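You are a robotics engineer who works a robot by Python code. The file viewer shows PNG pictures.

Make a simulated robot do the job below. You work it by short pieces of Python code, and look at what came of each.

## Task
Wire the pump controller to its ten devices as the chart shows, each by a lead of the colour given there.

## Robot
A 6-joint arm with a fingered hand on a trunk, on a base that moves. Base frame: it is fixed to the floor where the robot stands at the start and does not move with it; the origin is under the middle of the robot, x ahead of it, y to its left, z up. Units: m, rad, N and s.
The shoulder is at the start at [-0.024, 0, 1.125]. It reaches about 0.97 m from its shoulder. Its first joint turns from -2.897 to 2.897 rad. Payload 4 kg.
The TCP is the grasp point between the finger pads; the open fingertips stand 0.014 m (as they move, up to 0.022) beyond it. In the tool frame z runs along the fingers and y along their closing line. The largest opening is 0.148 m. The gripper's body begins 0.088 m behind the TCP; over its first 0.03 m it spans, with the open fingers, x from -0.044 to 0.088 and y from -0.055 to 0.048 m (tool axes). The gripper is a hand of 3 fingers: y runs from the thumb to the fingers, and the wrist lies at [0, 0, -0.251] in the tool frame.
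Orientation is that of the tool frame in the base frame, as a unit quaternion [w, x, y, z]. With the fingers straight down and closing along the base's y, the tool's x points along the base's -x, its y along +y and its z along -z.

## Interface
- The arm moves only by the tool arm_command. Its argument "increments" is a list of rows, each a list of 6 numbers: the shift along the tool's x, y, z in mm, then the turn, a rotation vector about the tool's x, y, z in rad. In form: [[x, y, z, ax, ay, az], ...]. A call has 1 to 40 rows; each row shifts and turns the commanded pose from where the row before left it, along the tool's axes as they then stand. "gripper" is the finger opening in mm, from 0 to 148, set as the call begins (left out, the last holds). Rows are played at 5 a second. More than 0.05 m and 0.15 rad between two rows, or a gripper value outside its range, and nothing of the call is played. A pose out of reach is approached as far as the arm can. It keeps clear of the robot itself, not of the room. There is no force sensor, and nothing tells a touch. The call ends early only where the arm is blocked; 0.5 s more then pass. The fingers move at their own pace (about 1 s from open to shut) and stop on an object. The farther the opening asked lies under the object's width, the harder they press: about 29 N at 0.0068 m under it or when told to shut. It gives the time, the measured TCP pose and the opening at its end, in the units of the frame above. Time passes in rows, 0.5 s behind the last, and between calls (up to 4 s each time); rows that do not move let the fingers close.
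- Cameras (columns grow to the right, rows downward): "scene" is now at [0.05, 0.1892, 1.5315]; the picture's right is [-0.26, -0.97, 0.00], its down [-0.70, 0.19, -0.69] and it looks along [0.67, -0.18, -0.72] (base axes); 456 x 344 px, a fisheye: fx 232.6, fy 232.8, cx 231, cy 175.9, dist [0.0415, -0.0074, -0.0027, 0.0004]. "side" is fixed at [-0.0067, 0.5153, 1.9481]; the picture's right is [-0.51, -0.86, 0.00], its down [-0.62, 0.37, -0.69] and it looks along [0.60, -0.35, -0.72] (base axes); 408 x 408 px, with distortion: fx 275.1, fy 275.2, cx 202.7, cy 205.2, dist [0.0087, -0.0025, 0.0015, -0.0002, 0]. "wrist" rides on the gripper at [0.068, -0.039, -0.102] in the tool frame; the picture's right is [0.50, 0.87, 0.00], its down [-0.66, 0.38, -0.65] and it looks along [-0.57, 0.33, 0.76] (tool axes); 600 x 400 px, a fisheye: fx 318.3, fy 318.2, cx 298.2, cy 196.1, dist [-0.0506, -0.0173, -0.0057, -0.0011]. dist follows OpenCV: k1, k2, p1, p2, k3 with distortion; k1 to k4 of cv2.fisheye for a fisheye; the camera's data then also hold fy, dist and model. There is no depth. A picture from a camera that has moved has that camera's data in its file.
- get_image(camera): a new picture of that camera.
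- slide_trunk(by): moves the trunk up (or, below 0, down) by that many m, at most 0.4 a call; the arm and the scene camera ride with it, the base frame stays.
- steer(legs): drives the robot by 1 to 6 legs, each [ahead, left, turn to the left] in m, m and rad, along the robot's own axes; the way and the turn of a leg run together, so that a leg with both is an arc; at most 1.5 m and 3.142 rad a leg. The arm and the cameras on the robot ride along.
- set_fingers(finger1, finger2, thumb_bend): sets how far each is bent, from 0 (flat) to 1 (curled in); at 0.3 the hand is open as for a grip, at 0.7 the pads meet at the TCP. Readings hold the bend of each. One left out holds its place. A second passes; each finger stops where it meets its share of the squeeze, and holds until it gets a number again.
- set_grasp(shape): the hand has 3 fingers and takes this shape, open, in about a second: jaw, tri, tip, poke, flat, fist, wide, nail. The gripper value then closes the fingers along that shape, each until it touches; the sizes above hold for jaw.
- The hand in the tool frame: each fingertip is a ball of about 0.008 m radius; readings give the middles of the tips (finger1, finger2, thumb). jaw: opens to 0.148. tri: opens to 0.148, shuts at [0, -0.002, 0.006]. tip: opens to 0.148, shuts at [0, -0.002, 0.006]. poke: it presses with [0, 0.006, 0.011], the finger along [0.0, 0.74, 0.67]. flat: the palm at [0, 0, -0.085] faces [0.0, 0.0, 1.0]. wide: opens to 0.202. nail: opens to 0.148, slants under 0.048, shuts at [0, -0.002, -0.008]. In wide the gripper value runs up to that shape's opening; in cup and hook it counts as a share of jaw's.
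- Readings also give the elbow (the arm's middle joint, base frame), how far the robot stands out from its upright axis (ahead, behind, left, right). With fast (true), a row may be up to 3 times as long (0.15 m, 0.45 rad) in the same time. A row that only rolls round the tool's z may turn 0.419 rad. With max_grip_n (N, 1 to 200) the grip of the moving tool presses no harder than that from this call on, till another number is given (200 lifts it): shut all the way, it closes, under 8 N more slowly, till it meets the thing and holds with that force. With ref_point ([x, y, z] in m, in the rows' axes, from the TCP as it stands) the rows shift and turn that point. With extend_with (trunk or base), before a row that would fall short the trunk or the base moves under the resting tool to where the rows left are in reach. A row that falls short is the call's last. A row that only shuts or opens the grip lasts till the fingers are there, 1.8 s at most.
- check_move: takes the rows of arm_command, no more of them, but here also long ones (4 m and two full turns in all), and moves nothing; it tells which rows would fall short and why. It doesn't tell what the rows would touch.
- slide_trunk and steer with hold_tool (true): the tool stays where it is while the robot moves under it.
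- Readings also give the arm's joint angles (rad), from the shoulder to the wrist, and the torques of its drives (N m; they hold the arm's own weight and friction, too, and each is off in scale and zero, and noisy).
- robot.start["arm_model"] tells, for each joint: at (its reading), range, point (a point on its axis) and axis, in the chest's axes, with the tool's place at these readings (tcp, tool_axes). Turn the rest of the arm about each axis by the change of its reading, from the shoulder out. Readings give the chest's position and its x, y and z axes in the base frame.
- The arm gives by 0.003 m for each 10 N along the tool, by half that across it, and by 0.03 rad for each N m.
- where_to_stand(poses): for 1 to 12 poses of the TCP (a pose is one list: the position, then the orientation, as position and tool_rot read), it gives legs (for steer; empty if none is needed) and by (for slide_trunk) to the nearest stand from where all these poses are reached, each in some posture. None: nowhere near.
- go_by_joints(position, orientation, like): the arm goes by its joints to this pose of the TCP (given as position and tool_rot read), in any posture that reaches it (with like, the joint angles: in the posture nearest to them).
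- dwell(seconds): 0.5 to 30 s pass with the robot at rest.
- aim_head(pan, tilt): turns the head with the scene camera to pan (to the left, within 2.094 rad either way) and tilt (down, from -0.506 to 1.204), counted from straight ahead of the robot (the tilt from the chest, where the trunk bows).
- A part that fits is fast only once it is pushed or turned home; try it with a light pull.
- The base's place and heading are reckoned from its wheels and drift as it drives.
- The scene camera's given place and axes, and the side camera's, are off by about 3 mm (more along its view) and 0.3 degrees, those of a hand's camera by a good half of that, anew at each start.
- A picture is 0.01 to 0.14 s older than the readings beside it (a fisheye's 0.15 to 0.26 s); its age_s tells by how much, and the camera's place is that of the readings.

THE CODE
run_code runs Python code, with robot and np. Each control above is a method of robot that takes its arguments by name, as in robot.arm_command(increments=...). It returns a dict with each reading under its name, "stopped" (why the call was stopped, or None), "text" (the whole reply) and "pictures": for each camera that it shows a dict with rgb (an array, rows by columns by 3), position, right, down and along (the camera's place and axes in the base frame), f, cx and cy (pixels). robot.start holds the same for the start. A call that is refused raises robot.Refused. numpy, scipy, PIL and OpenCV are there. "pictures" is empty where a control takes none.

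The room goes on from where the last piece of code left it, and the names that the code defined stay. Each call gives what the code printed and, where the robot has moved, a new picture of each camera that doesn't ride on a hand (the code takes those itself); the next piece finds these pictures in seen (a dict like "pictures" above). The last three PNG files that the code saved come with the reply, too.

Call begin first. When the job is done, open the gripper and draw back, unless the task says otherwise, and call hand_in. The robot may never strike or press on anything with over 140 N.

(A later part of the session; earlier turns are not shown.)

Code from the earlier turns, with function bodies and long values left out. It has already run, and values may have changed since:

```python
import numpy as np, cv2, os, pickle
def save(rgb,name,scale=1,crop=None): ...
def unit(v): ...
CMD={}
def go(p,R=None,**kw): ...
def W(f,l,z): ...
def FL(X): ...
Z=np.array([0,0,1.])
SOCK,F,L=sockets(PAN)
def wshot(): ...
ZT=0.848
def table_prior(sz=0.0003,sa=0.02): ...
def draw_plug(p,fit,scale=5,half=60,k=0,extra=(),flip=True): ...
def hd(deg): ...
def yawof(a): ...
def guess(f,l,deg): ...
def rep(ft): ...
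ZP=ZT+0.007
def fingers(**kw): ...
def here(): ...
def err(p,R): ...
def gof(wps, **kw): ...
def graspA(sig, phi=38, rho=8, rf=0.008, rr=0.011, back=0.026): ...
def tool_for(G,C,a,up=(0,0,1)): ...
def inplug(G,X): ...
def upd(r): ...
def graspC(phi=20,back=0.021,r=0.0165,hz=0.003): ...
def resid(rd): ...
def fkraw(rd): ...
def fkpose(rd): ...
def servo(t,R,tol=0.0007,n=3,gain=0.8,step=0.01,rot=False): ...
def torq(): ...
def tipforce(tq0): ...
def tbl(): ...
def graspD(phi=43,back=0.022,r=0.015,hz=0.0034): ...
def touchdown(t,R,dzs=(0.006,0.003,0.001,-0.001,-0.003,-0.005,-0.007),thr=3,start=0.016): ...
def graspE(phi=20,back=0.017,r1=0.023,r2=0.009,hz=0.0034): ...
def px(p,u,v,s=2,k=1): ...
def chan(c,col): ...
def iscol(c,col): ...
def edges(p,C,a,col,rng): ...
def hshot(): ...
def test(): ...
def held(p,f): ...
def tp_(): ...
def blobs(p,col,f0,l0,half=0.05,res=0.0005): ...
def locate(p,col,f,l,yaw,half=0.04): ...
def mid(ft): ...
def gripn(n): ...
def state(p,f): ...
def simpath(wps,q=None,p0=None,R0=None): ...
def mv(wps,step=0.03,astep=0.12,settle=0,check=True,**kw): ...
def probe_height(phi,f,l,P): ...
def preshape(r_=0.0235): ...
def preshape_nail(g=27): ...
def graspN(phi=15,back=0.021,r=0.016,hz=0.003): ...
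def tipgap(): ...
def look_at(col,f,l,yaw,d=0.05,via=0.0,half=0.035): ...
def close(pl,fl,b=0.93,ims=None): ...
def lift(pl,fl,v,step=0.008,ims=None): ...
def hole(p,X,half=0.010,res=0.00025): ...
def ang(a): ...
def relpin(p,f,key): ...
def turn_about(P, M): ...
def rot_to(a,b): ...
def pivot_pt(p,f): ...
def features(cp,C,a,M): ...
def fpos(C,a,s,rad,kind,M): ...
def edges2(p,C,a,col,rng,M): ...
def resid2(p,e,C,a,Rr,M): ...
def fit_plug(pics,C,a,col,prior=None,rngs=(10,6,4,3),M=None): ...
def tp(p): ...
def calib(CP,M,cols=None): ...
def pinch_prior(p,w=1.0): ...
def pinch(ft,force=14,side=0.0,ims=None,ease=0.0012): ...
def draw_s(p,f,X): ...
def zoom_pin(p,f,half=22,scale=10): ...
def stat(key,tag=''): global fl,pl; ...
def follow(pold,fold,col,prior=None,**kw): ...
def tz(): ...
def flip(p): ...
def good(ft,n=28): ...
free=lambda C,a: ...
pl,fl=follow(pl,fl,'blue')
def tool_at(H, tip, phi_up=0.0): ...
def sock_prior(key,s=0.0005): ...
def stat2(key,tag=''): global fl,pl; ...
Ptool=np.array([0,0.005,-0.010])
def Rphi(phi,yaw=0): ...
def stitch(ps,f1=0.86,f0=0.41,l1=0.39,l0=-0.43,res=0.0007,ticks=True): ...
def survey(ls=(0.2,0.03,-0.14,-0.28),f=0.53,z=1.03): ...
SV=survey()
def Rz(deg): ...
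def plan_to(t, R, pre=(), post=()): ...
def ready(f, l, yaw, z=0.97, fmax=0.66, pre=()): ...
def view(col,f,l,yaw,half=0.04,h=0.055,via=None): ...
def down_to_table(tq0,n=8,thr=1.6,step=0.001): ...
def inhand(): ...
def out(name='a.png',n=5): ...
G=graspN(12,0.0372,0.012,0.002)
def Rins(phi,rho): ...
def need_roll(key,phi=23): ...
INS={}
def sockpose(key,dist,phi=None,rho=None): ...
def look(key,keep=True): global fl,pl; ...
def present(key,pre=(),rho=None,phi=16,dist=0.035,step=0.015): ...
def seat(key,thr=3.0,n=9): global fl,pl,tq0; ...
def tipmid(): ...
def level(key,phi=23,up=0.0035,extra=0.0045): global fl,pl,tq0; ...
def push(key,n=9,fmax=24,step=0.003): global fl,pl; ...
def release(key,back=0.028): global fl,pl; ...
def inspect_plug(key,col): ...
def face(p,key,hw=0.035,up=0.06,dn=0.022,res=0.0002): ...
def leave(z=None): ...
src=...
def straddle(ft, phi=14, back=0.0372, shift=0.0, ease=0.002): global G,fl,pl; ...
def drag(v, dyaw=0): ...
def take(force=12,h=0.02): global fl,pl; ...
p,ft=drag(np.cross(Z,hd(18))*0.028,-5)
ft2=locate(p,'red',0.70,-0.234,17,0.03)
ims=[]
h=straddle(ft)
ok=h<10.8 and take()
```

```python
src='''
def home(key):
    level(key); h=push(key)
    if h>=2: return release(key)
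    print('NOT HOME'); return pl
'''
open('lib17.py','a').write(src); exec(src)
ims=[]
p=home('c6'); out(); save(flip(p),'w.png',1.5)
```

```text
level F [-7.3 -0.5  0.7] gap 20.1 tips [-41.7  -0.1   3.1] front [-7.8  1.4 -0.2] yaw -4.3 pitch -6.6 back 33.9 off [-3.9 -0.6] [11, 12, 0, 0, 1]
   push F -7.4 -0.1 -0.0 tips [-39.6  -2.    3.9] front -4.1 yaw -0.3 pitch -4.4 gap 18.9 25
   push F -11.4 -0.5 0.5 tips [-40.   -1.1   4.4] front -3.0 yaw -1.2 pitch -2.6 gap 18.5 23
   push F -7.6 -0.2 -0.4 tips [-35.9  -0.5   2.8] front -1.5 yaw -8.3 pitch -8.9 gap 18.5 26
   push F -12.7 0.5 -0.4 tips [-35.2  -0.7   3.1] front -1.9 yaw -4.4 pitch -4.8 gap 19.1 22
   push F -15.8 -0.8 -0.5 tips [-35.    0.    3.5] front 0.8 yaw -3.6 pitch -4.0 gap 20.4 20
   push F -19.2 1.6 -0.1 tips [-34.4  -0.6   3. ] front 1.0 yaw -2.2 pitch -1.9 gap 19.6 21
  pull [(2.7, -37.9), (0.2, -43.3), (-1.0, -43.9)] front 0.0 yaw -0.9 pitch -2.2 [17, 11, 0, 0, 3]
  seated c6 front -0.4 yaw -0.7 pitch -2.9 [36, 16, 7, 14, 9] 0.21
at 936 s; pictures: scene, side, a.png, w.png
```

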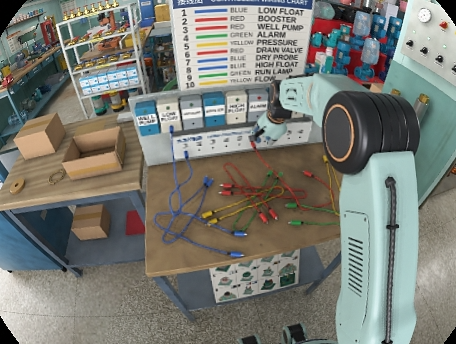

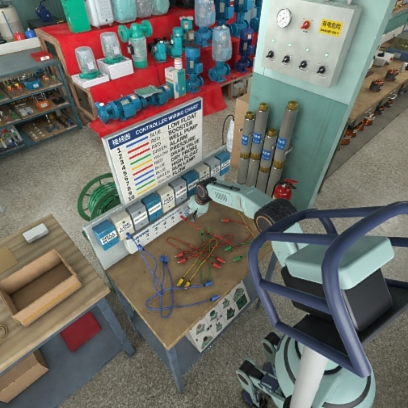

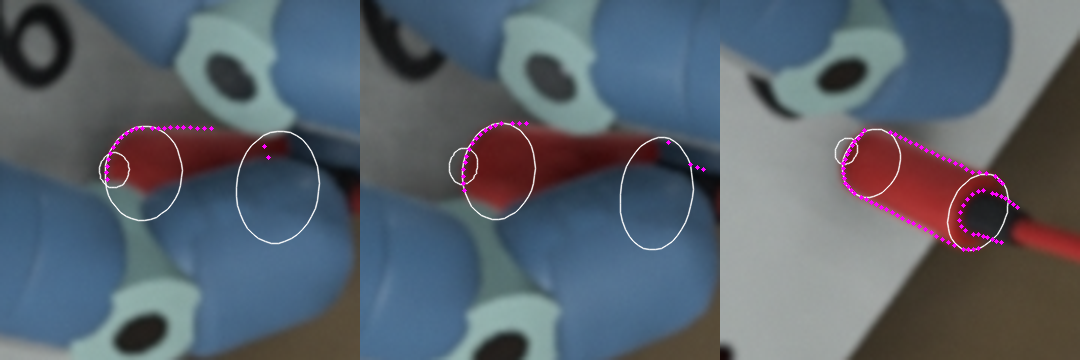

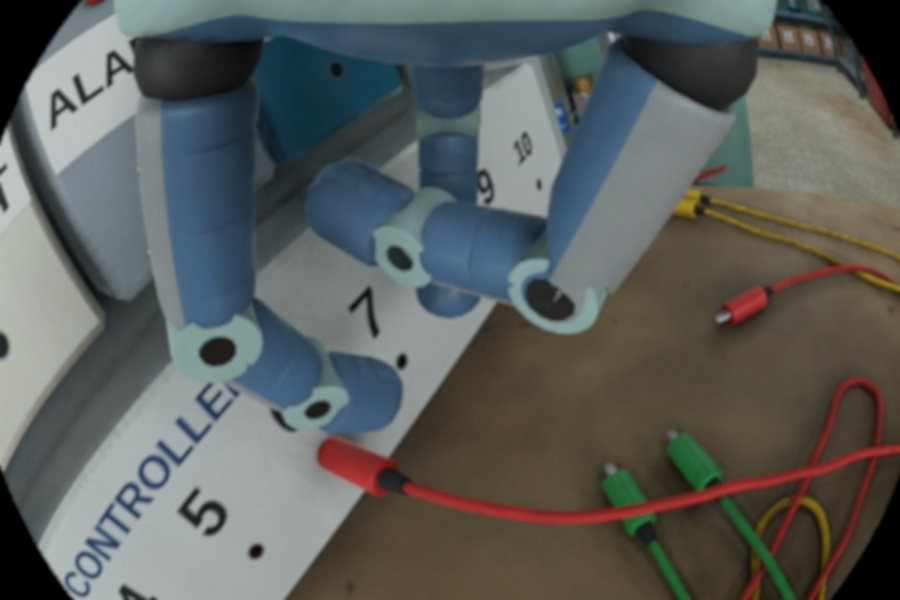

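```python
s=open('lib17.py').read().replace('up=0.0035','up=0.0027').replace('u*0.0035','u*0.0027'); open('lib17.py','w').write(s); INS0=dict(INS); exec(s); INS.update(INS0)
src='''
def look_table(ls=(0.2,0.03,-0.14,-0.28),pre=None,f=0.55,z=1.04):
    global SV
    l0=here()[0]@L; ls=sorted(ls,reverse=bool(l0>0))
    gof(plan_to(W(0.56,float(np.clip(l0,-0.25,0.18)),1.04),Rphi(5,20),leave() if pre is None else pre)); fingers(finger1=0.5,finger2=0.5); upd(robot.set_grasp(shape='wide'))
    SV=survey(ls,f,z); save(stitch(SV,f1=0.82),'top.png')
'''
open('lib17.py','a').write(src); exec(src)
look_table(ls=(0.12,-0.05,-0.25))
```

```text
at 947 s; pictures: scene, side, top.png
```

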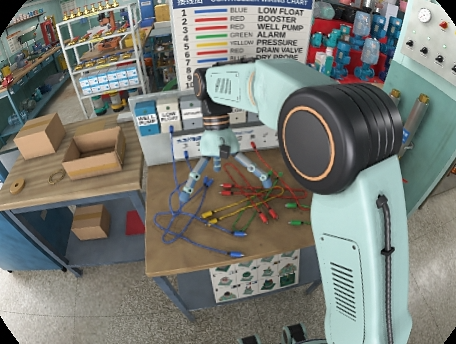

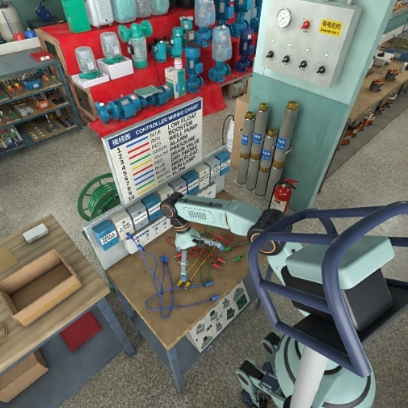

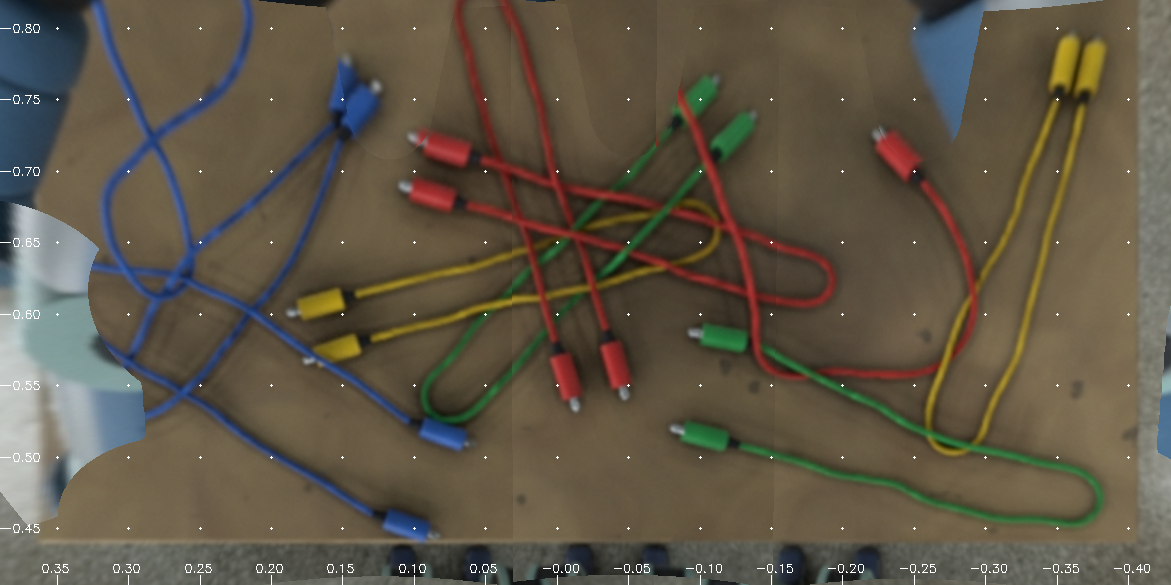

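```python
ims=[]
ready(0.66,-0.33,-10)
p,ft=view('yellow',0.774,-0.354,-10,half=0.03)
ft=fit_plug(p,*guess(0.774,-0.354,-10),'yellow',prior=table_prior()); rep(ft)
ft2=fit_plug(p,*guess(0.772,-0.373,-10),'yellow',prior=table_prior()); rep(ft2)
save(flip(p),'w.png',1.5); save(np.hstack([draw_plug(p,ft,3),draw_plug(p,ft2,3)]),'a.png')
```

```text
([(18.7, -7.8), (19.5, -7.7), (-25.7, -37.0)], [0.69, 0.69, 0.99])
  plug mid [ 0.7739 -0.353   0.855 ] yaw -12.7 pitch 0.3 n 74 [33, 20, 8, 4, 9] med 0.08 []
  plug mid [ 0.7739 -0.353   0.855 ] yaw -12.7 pitch 0.3 n 74 [33, 20, 8, 4, 9] med 0.08 []
  plug mid [ 0.7703 -0.3706  0.855 ] yaw -12.1 pitch 0.6 n 78 [33, 20, 8, 8, 9] med 0.07 []
at 960 s; pictures: scene, side, w.png, a.png
```

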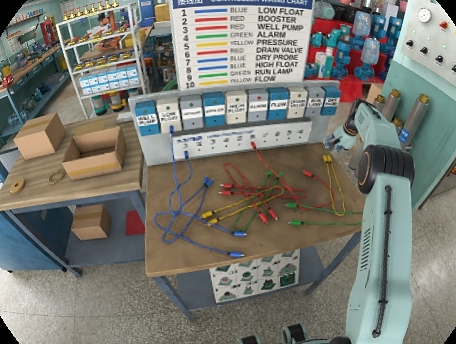

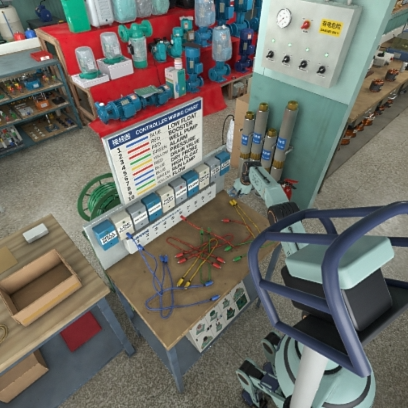

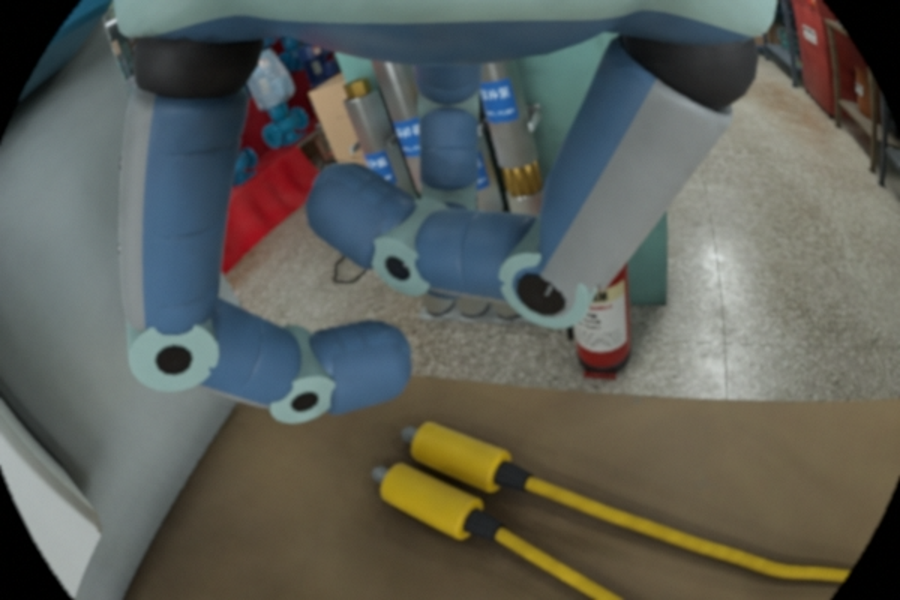

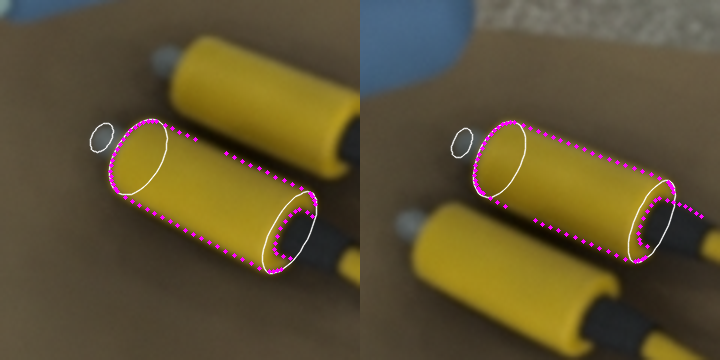

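```python
src='''
_locate0=locate
def locate(p,col,f,l,yaw,half=0.04):
    ft=fit_plug(p,*guess(f,l,yaw),col,prior=table_prior())
    if ft['n']>=50 and ft['med']<0.3: return ft
    return _locate0(p,col,f,l,yaw,half)
'''
open('lib18.py','w').write(src); exec(src)
ims=[]
h=straddle(ft,back=0.046,shift=0.0085,ease=0.001)
p,ft=drag(np.cross(Z,hd(-12))*0.04,0)
out(); save(flip(p),'w.png',1.5)
```

```text
plug mid [ 0.7725 -0.3526  0.8549] yaw -13.2 pitch -0.8 n 57 [20, 20, 1, 7, 9] med 0.16 []
  down [10.1 10.7] 1.9 [11.2 11.8] hand [44.5  5.5  4.4] [21, 20, 4, 6, 6]
  plug mid [ 0.7851 -0.3196  0.8549] yaw -7.9 pitch 0.5 n 83 [36, 20, 10, 8, 9] med 0.10 []
at 975 s; pictures: scene, side, a.png, w.png
```

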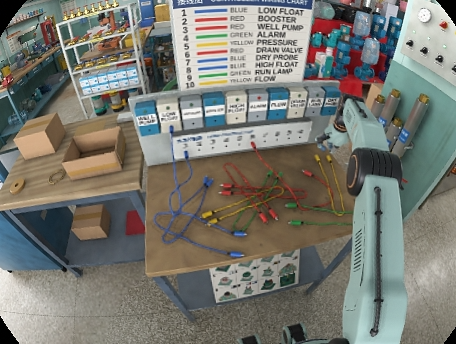

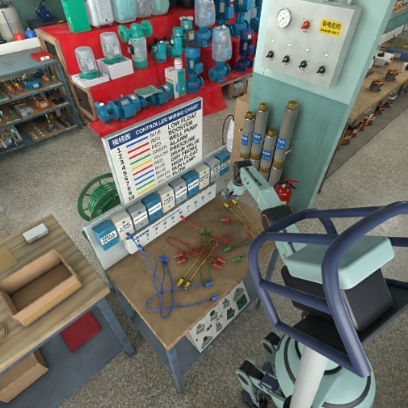

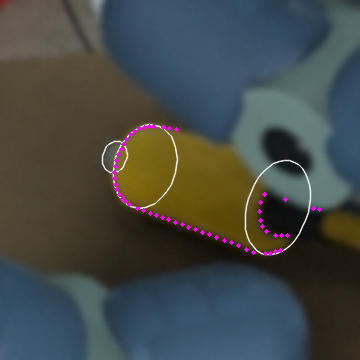

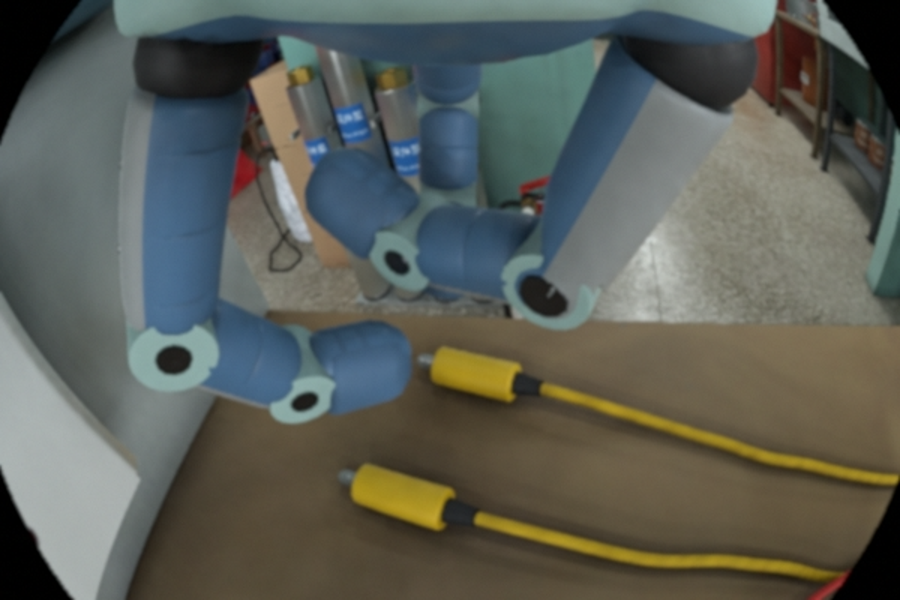

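```python
src='''
def pick(col,f,l,yaw,pre=(),shape=True,half=0.035,phi=14,**kw):
    if shape: ready(f,l,yaw,pre=pre)
    p,ft=view(col,f,l,yaw,half); PV['p']=p; good(ft,35)
    h=straddle(ft,phi=phi,**kw)
    if h>11.0: print('  BLOCKED'); return False
    return take()
PV={}
def park(f,l,yaw,via=(),h=0.06):
    H=held(pl,fl); R=Rphi(14,yaw); t=W(f,l,ZT+0.025)-hd(yaw)*0.024-R@Ptool; t0=here()[0]; up=[(t0+Z*(t[2]+h-t0[2]),None)]
    gof(plan_to(t+Z*h,R,up+list(via),[(t,R,0.012)]),step=0.018,astep=0.11,max_grip_n=25); fingers(finger1=0.62,finger2=0.62)
    if tipgap()<0.028: fingers(finger1=0.62,finger2=0.62)
    go(CMD['p']+Z*0.05-CMD['R'][:,0]*0.03+hd(yaw)*0.01,step=0.012,settle=3); p=wshot(); ft=locate(p,fl['col'],f,l,yaw,0.05); rep(ft); return p,ft
'''
open('lib18.py','a').write(src); exec(src)
ims=[]
go(CMD['p']-F*0.05+Z*0.02)
gof(plan_to(W(0.68,-0.27,0.93),Rphi(14,45)))
ok=pick('red',0.712,-0.238,45,shape=False)
if ok: p,ft=park(0.59,-0.215,85)
else: p=pl
out(); save(flip(p),'w.png',1.5)
```

```text
plug mid [ 0.7122 -0.2377  0.855 ] yaw 43.5 pitch -1.0 n 75 [36, 20, 8, 2, 9] med 0.19 []
  plug mid [ 0.712  -0.2372  0.8551] yaw 41.0 pitch -2.9 n 64 [29, 20, 0, 6, 9] med 0.19 []
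  down [10.6 10.4] 2.1 [ 9.9 11.1] hand [32.7  2.7  2.6] [17, 20, 4, 5, 6]
  light [(10.1, -12.5), (11.6, -13.1)] gap 19.1 [9.5 9.9]
  tight [(10.1, -10.5), (9.3, -10.8)] gap 17.9 [9.4 9.5]
  up gap 18.0 yaw 42.1 pitch 5.0 [ 0.7181 -0.2274  0.8774] hand [36.1 -0.6  0.6] [10, 20, 0, 1, 1] 0.18
  plug mid [ 0.6032 -0.2123  0.8549] yaw 103.4 pitch -0.4 n 83 [36, 20, 10, 8, 9] med 0.14 []
at 1003 s; pictures: scene, side, a.png, w.png
```

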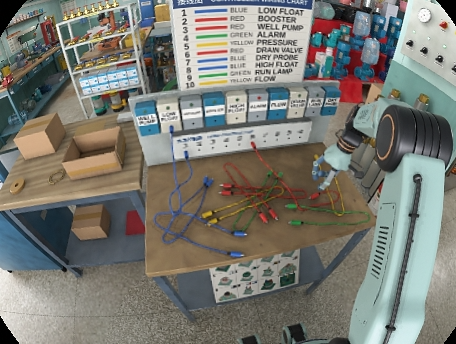

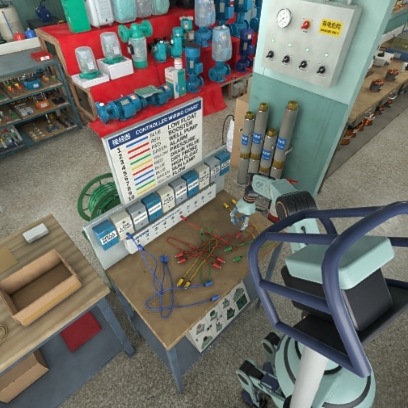

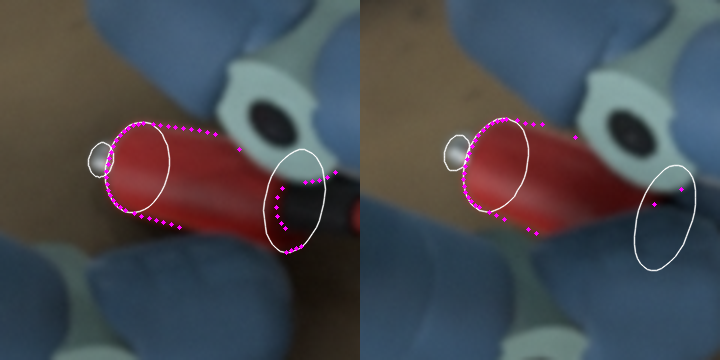

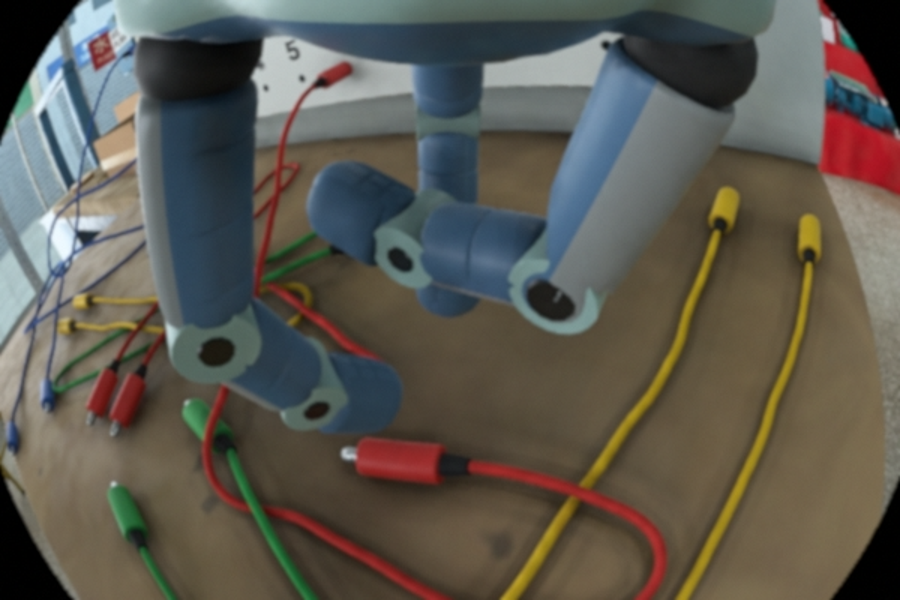

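```python
ims=[]
ft=locate(p,'yellow',0.77,-0.385,-12,0.03); rep(ft)
ok=pick('yellow',*mid(ft),pre=[(here()[0]+Z*0.03,None)],phi=16)
if ok:
    present('c10',pre=[(here()[0]+Z*0.04-F*0.01+L*0.01,None)]); seat('c10')
out(); save(flip(pl),'w.png',1.5)
```

```text
plug mid [ 0.7728 -0.3712  0.855 ] yaw -11.6 pitch -0.2 n 75 [36, 20, 1, 9, 9] med 0.17 []
([(19.7, -7.8), (20.0, -8.2), (-25.2, -37.5)], [0.69, 0.69, 0.99])
  plug mid [ 0.7719 -0.3713  0.8548] yaw -11.5 pitch 0.3 n 82 [36, 20, 8, 9, 9] med 0.07 []
  plug mid [ 0.7721 -0.3719  0.8551] yaw -11.3 pitch -0.4 n 64 [25, 20, 1, 9, 9] med 0.15 []
  down [9.9 9.7] 3.1 [10.3 10.8] hand [32.1 -2.   3.3] [17, 20, 5, 6, 6]
  light [(11.4, -11.9), (10.7, -13.0)] gap 20.0 [8.9 9.9]
  tight [(9.7, -10.0), (11.1, -9.8)] gap 19.1 [8.3 8.2]
  up gap 19.1 yaw -14.2 pitch 6.2 [ 0.7864 -0.3772  0.8739] hand [38.8 -0.4  5.1] [11, 20, 0, 0, 3] 0.10
   pin-hole [-33.8  -2.2  -4.2] yaw 0.4 pitch 4.3 | hole [-0.4 -0. ] | hand [38.9 -0.3  3.6] gap 19.1 [9, 20, 0, 0, 4] 0.11
   pin-hole [-14.1  -1.4  -2.4] yaw 1.1 pitch 8.5 | hole [0.5 0.7] | hand [37.4 -0.4  4.8] gap 19.1 [9, 20, 0, 0, 2] 0.07
   pin-hole [-9.1 -0.   0.1] yaw 1.4 pitch 9.0 | hole [0.5 0.6] | hand [37.  -0.5  4.7] gap 19.1 [7, 20, 0, 1, 1] 0.10
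   pin-hole [-9.  -0.1 -0. ] yaw 1.3 pitch 8.8 | hole [0.5 0.6] | hand [37.2 -0.5  4.7] gap 19.1 [7, 20, 0, 1, 1] 0.09
  seat [-1.5, -1.7, -1.5, -2.6, -2.9, -4.3] tip [ 2.  -0.7 -1.2] yaw 1.4 pitch 8.1
at 1042 s; pictures: scene, side, a.png, w.png
```

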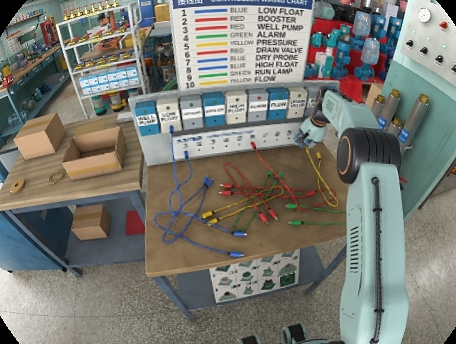

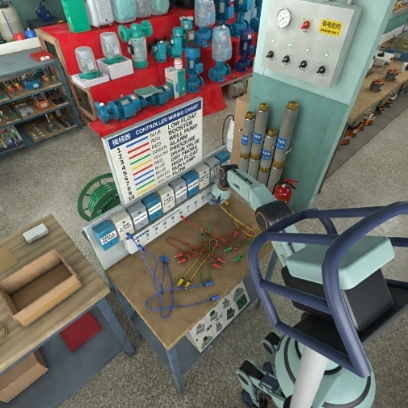

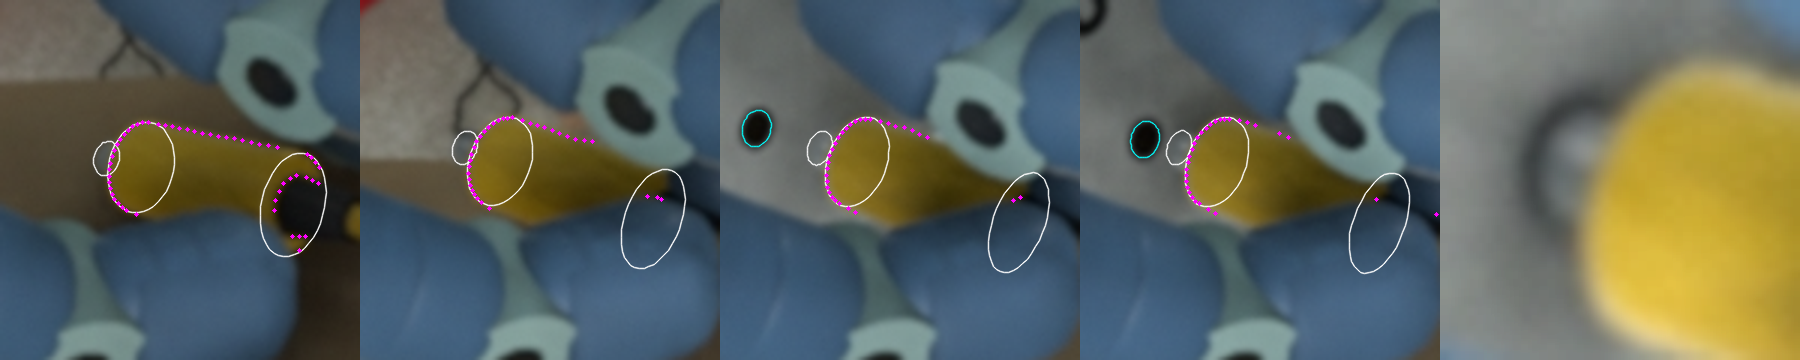

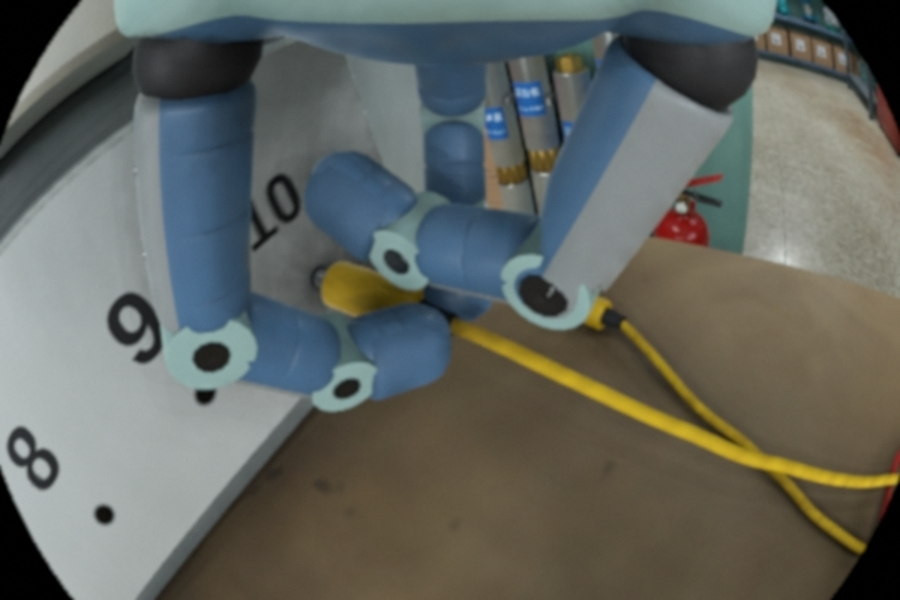

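```python
ims=[]
p=home('c10')
ok=pick('yellow',0.785,-0.32,-8,pre=[(here()[0]-F*0.06-L*0.04,None)],phi=16)
if ok: p,ft=park(0.575,-0.35,10)
else: p=pl
out(); save(flip(p),'w.png',1.5)
```

```text
level F [-11.9   1.5   1.8] gap 18.9 tips [-40.4   0.7   3. ] front [-5.4  0.8 -0.4] yaw -3.6 pitch -2.3 back 35.1 off [-2.3  1.9] [10, 13, 0, 2, 2]
   push F -5.1 -0.2 -0.3 tips [-39.6  -1.5   4.1] front -4.6 yaw -2.7 pitch -3.2 gap 19.0 29
   push F -4.1 -0.7 0.2 tips [-37.3  -2.1   3.5] front -1.4 yaw -2.1 pitch -2.2 gap 19.1 23
   push F -5.7 -1.1 0.1 tips [-36.2  -0.5   1.3] front -1.0 yaw -1.9 pitch -1.7 gap 18.8 30
   push F -9.0 -1.6 0.6 tips [-35.   -0.1   3.6] front 2.3 yaw -2.1 pitch -0.1 gap 19.3 26
   push F -11.4 -1.4 -0.4 tips [-34.6  -0.3   2.7] front 0.6 yaw -2.3 pitch -1.6 gap 18.8 29
  pull [(2.7, -37.5), (0.3, -41.7), (1.1, -42.7)] front -1.3 yaw -2.3 pitch -1.5 [16, 12, 0, 0, 3]
  seated c10 front 0.3 yaw -1.0 pitch -2.3 [35, 17, 8, 14, 9] 0.24
([(19.3, -7.4), (19.3, -8.9), (-28.0, -39.1)], [0.69, 0.69, 1.0])
  plug mid [ 0.7968 -0.3449  0.8551] yaw -10.9 pitch 0.6 n 79 [36, 17, 8, 9, 9] med 0.07 []
  plug mid [ 0.797  -0.3442  0.8551] yaw -10.8 pitch 0.1 n 58 [18, 20, 2, 11, 7] med 0.16 []
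  down [11.4 11. ] 2.0 [10.7 10.3] hand [31.8 -1.3  3.6] [13, 20, 3, 5, 9]
  BLOCKED
at 1077 s; pictures: scene, side, a.png, w.png
```

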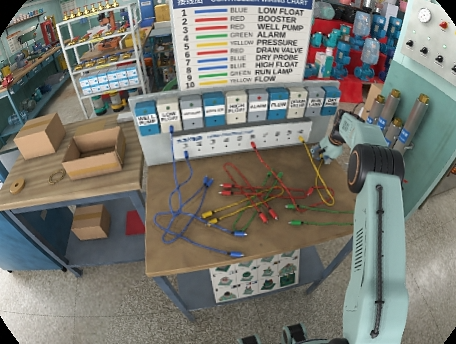

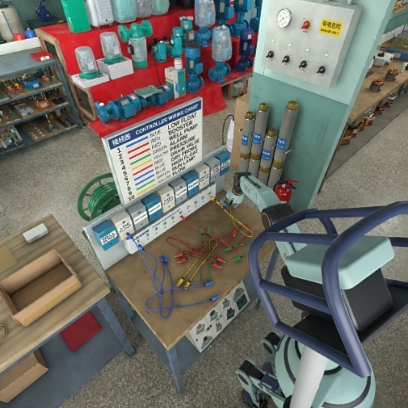

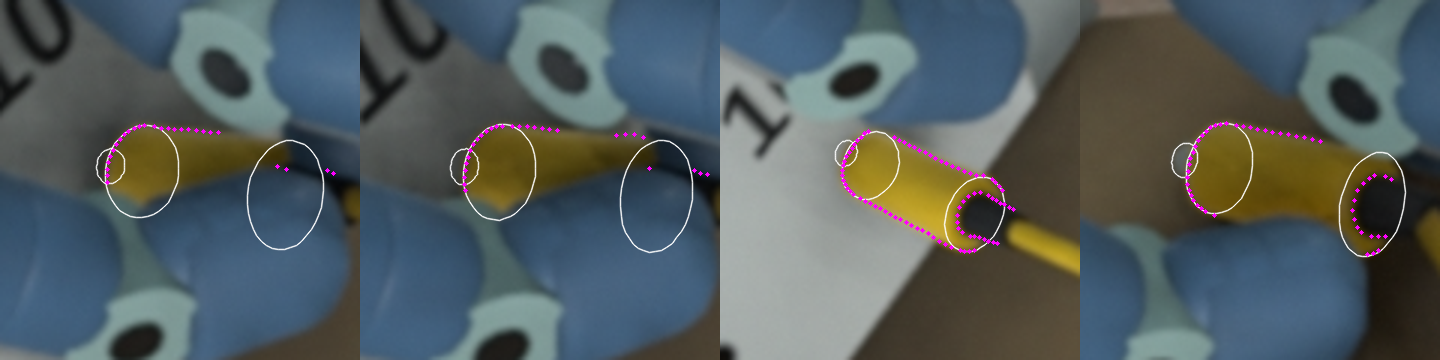

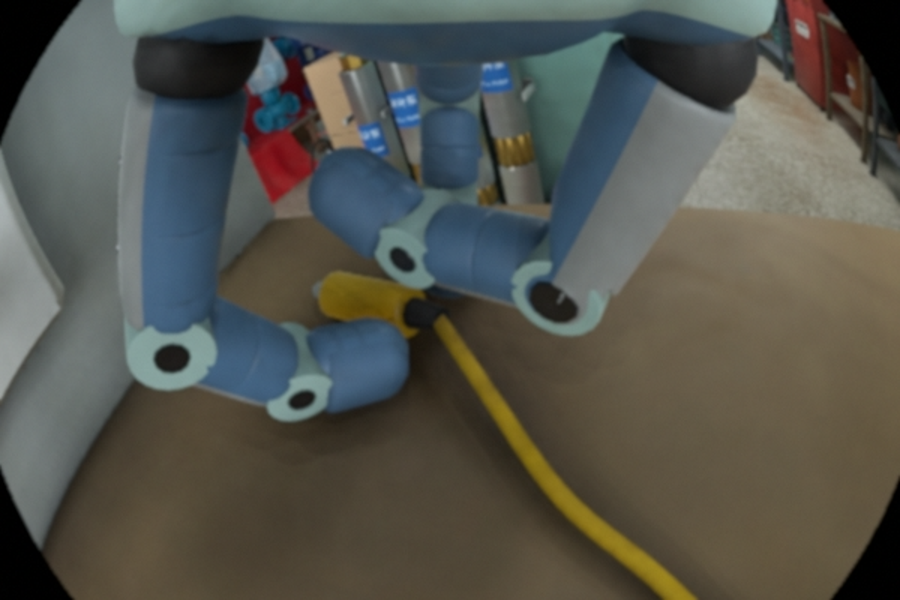

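```python
s=open('lib18.py').read().replace('h>11.0','h>11.7').replace('_locate0=locate\n',''); open('lib18.py','w').write(s); exec(s)
ims=[]
go(CMD['p']-fl['a']*0.001)
ok=take()
if ok: p,ft=park(0.575,-0.35,10)
else: p=pl
out(); save(flip(p),'w.png',1.5)
```

```text
light [(11.2, -12.9), (11.4, -13.6)] gap 19.7 [10.2 10.7]
  tight [(10.2, -11.0), (9.7, -11.0)] gap 18.2 [10.9 10.7]
  up gap 19.0 yaw -13.0 pitch 6.5 [ 0.8086 -0.3447  0.8766] hand [36.4 -0.8  1.9] [14, 20, 0, 1, 3] 0.08
  plug mid [ 0.5713 -0.357   0.855 ] yaw 65.1 pitch -0.3 n 57 [30, 20, 7, 0, 0] med 0.07 []
at 1092 s; pictures: scene, side, a.png, w.png
```

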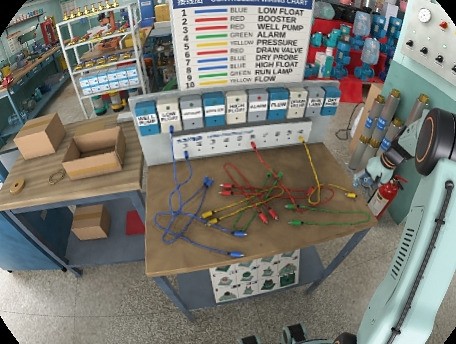

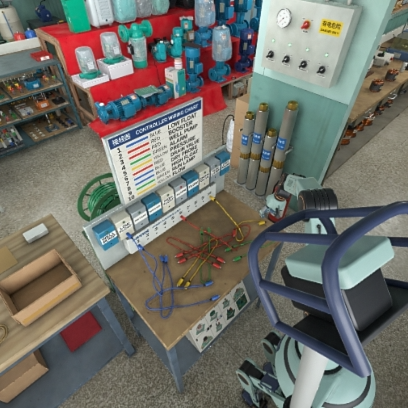

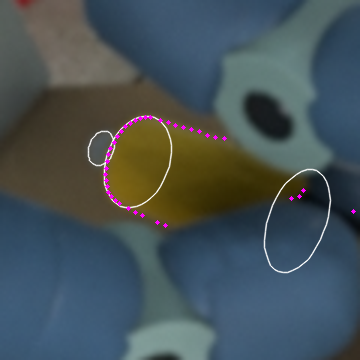

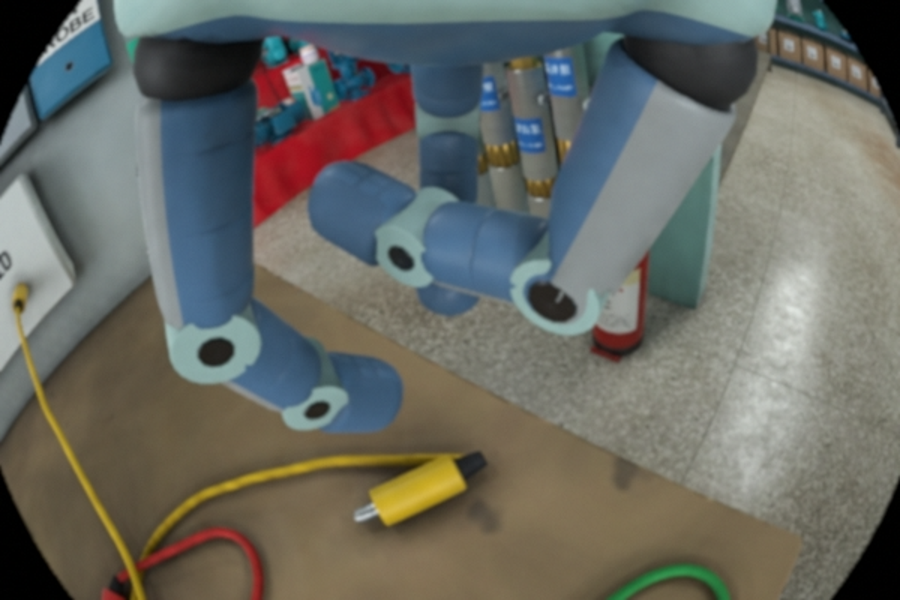

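```python
look_table(ls=(0.05,-0.12,-0.27),pre=[(here()[0]+Z*0.06,None)])
```

```text
at 1102 s; pictures: scene, side, top.png
```

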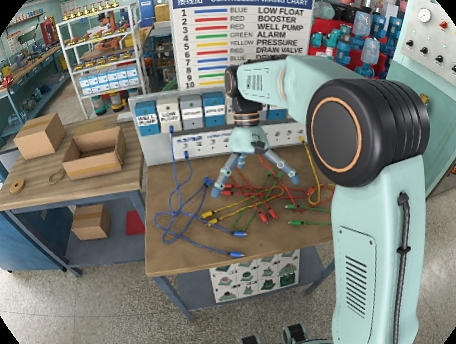

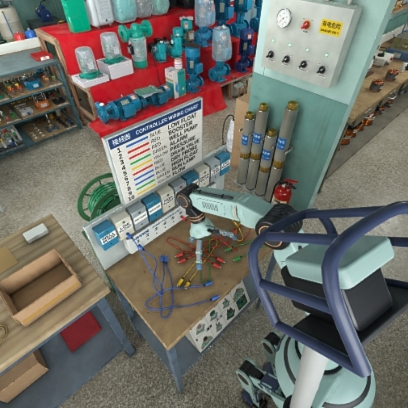

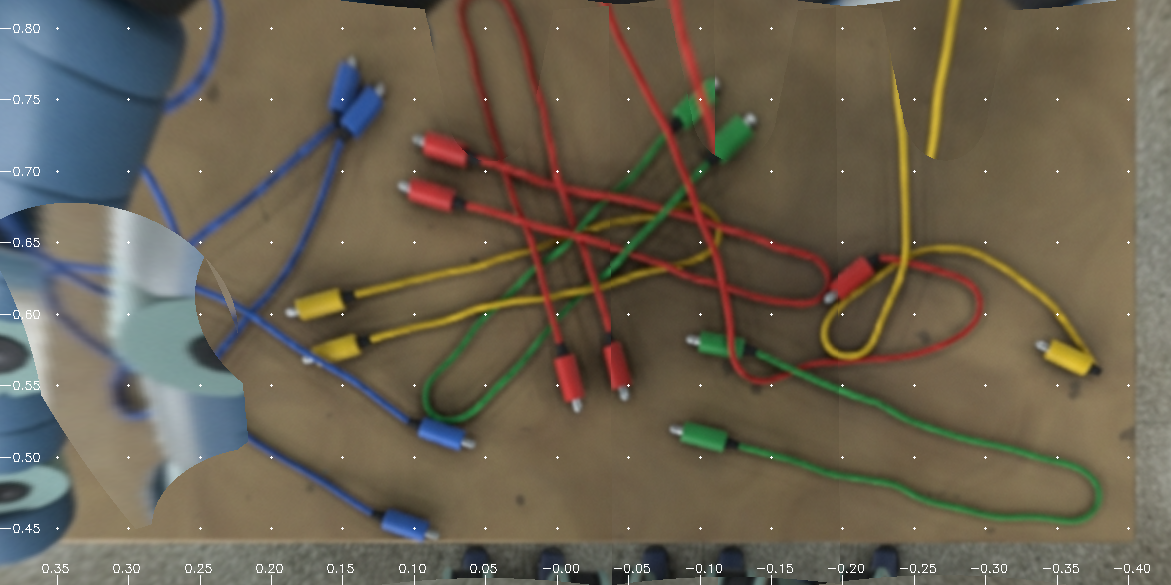

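```python
src='''
def straddle(ft,phi=14,back=0.0368,shift=0.0,ease=0.002,off=None,front=0.0):
    # tips down on both sides of the sleeve; off: (ahead,left,up) of the looking pose; front: come down that far ahead and slide back
    global G,pl,fl
    col=ft['col']; G=graspN(phi,back,0.012,0.002)
    if off is None: p,ft=look_at(col,*mid(ft),d=0.035,half=0.028)
    elif off!='no':
        a=hd(yawof(ft['a'])); t,R=tool_for(G,*guess(*mid(ft))); gof([(t+a*off[0]+np.cross(Z,a)*off[1]+Z*off[2],R,0.015)],settle=3); p=wshot(); f2=locate(p,col,*mid(ft),0.028); rep(f2)
        if f2['n']>=35 and f2['med']<0.35 and np.linalg.norm(f2['C']-ft['C'])<0.012: ft=f2
    good(ft,22)
    a=hd(yawof(ft['a'])); C=ft['C'].copy(); C[2]=ZP; t,R=tool_for(G,C,a); lft=np.cross(Z,a); t=t+lft*shift; tf=t+a*front
    gof([(tf+Z*0.024,R,0.02),(tf+Z*0.016,R,0.01)],max_grip_n=2); servo(tf+Z*0.016,R,tol=0.001,n=2)
    if front:
        mv([(CMD['p']-Z*0.011,None,0.004),(CMD['p']-Z*0.011-a*front,None,0.005)],settle=1); go(CMD['p']-Z*0.0005)
    else: go(CMD['p']-Z*0.002)
    tq=torq()
    for i in range(14):
        h=tz().mean(); go(CMD['p']-Z*(0.003 if h>14.5 else 0.0012),step=0.004); f=tipforce(tq)
        if (f[2]>1.6 and (h<17 or f[2]>3)) or tz().mean()<8.6: break
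    h=tz(); go(CMD['p']+Z*(ease+0.00025*max(0,f[2]-1.6)),settle=1)
    pl=hshot(); fl=fit_plug(pl,ft['C'],ft['a'],col,prior=table_prior(0.0007)); hh=np.array(inhand()); print('  down',h,round(float(f[2]),1),tz(),'hand',(hh*1000).round(1),fl['kinds']); ims.append(draw_plug(pl,fl,3))
    if fl['n']>=30 and not shift and abs(back-0.0368)<0.002:
        e=np.array([hh[0]-0.0328,hh[1]])
        if np.abs(e).max()>0.0013: e=np.clip(e,-0.006,0.006); go(CMD['p']+a*e[0]*0.9-lft*e[1]*0.8,step=0.003); pl=hshot(); fl=fit_plug(pl,fl['C'],fl['a'],col,prior=table_prior(0.0007)); print('  trimmed',(np.array(inhand())*1000).round(1),tz())
    return h.mean()
'''
open('lib18.py','a').write(src); exec(src)
ims=[]
ready(0.66,-0.15,-42)
p,ft=view('green',0.722,-0.122,-42,0.028); good(ft)
h=straddle(ft,off=(0.01,0.003,0.028),front=0.012)
if h<14: p,ft=drag(-np.cross(Z,hd(-42))*0.022,0)
out(); save(flip(p),'w.png',1.5)
```

```text
([(19.9, -7.5), (20.0, -8.0), (-28.9, -39.2)], [0.69, 0.69, 1.0])
  plug mid [ 0.7217 -0.1229  0.8549] yaw -42.2 pitch -3.8 n 80 [36, 20, 8, 7, 9] med 0.15 []
  plug mid [ 0.7219 -0.1253  0.855 ] yaw -38.9 pitch -0.2 n 23 [18, 0, 4, 1, 0] med 0.10 []
  down [14.3 12.7] 3.3 [14.8 13.3] hand [33.9  1.2  5.6] [13, 19, 3, 6, 8]
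  plug mid [ 0.709  -0.135   0.8548] yaw -54.6 pitch -4.0 n 81 [36, 20, 8, 8, 9] med 0.10 []
at 1131 s; pictures: scene, side, a.png, w.png
```

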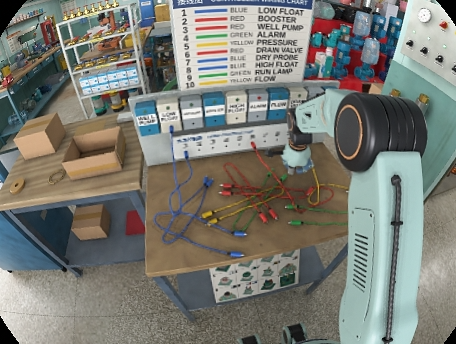

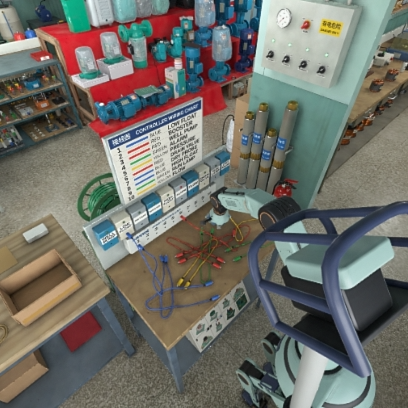

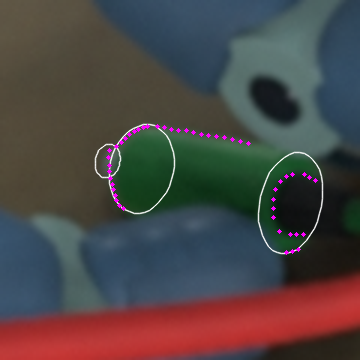

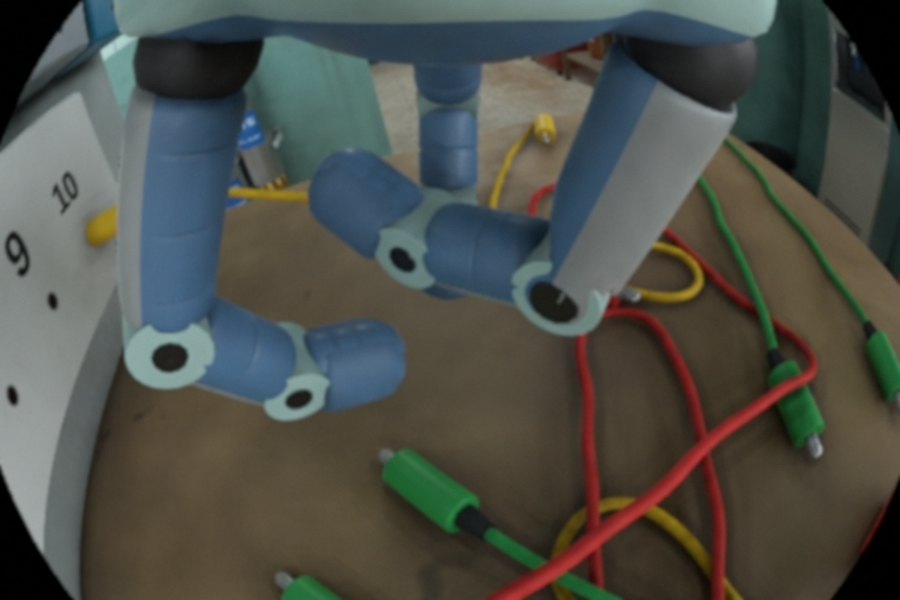

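```python
ims=[]
h=straddle(ft,off=(-0.007,0.012,0.022))
ok=h<11.7 and take()
if ok:
    present('c9',pre=[(here()[0]+Z*0.04-L*0.01,None)]); seat('c9')
out(); save(flip(pl),'w.png',1.5)
```

```text
plug mid [ 0.7089 -0.1365  0.855 ] yaw -53.6 pitch -3.2 n 52 [17, 17, 4, 5, 9] med 0.19 []
  down [10.3  9.8] 4.0 [11.4  9.7] hand [33.3 -0.8  2.6] [8, 20, 3, 5, 8]
  light [(10.4, -12.1), (17.0, -9.4)] gap 24.3 [12.6 10.8]
  LIGHT PINCH BAD
at 1145 s; pictures: scene, side, a.png, w.png
```

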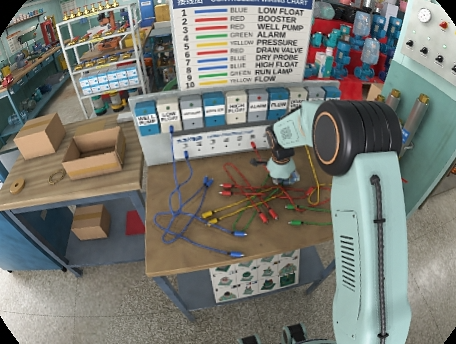

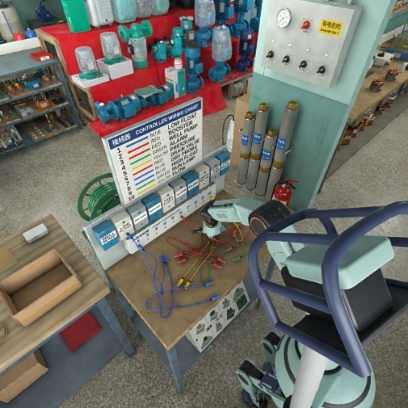

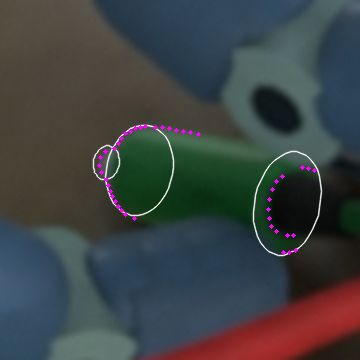

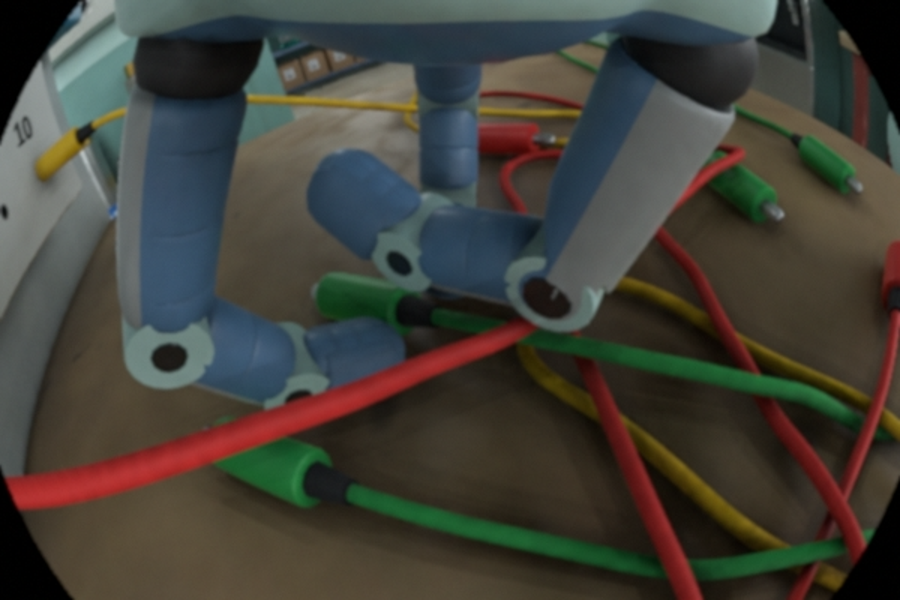

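```python
print(tp_(),tipgap(),tz())
ims=[]
pl,fl=follow(pl,fl,'green',prior=table_prior(0.001,0.05)); print(np.array(inhand())*1000,fl['kinds']); rep(fl)
save(flip(pl),'w.png',1.5)
```

```text
([(-2.8, -21.6), (16.5, -9.7), (-28.1, -43.9)], [0.83, 0.71, 1.0]) 0.020176471445721128 [24.4 15.4]
[44.7605  0.5115 13.1154] [0, 0, 0, 1, 0]
  plug mid [ 0.714  -0.1309  0.855 ] yaw -34.4 pitch -0.0 n 1 [0, 0, 0, 1, 0] med 1.43 []
at 1145 s; pictures: w.png
```

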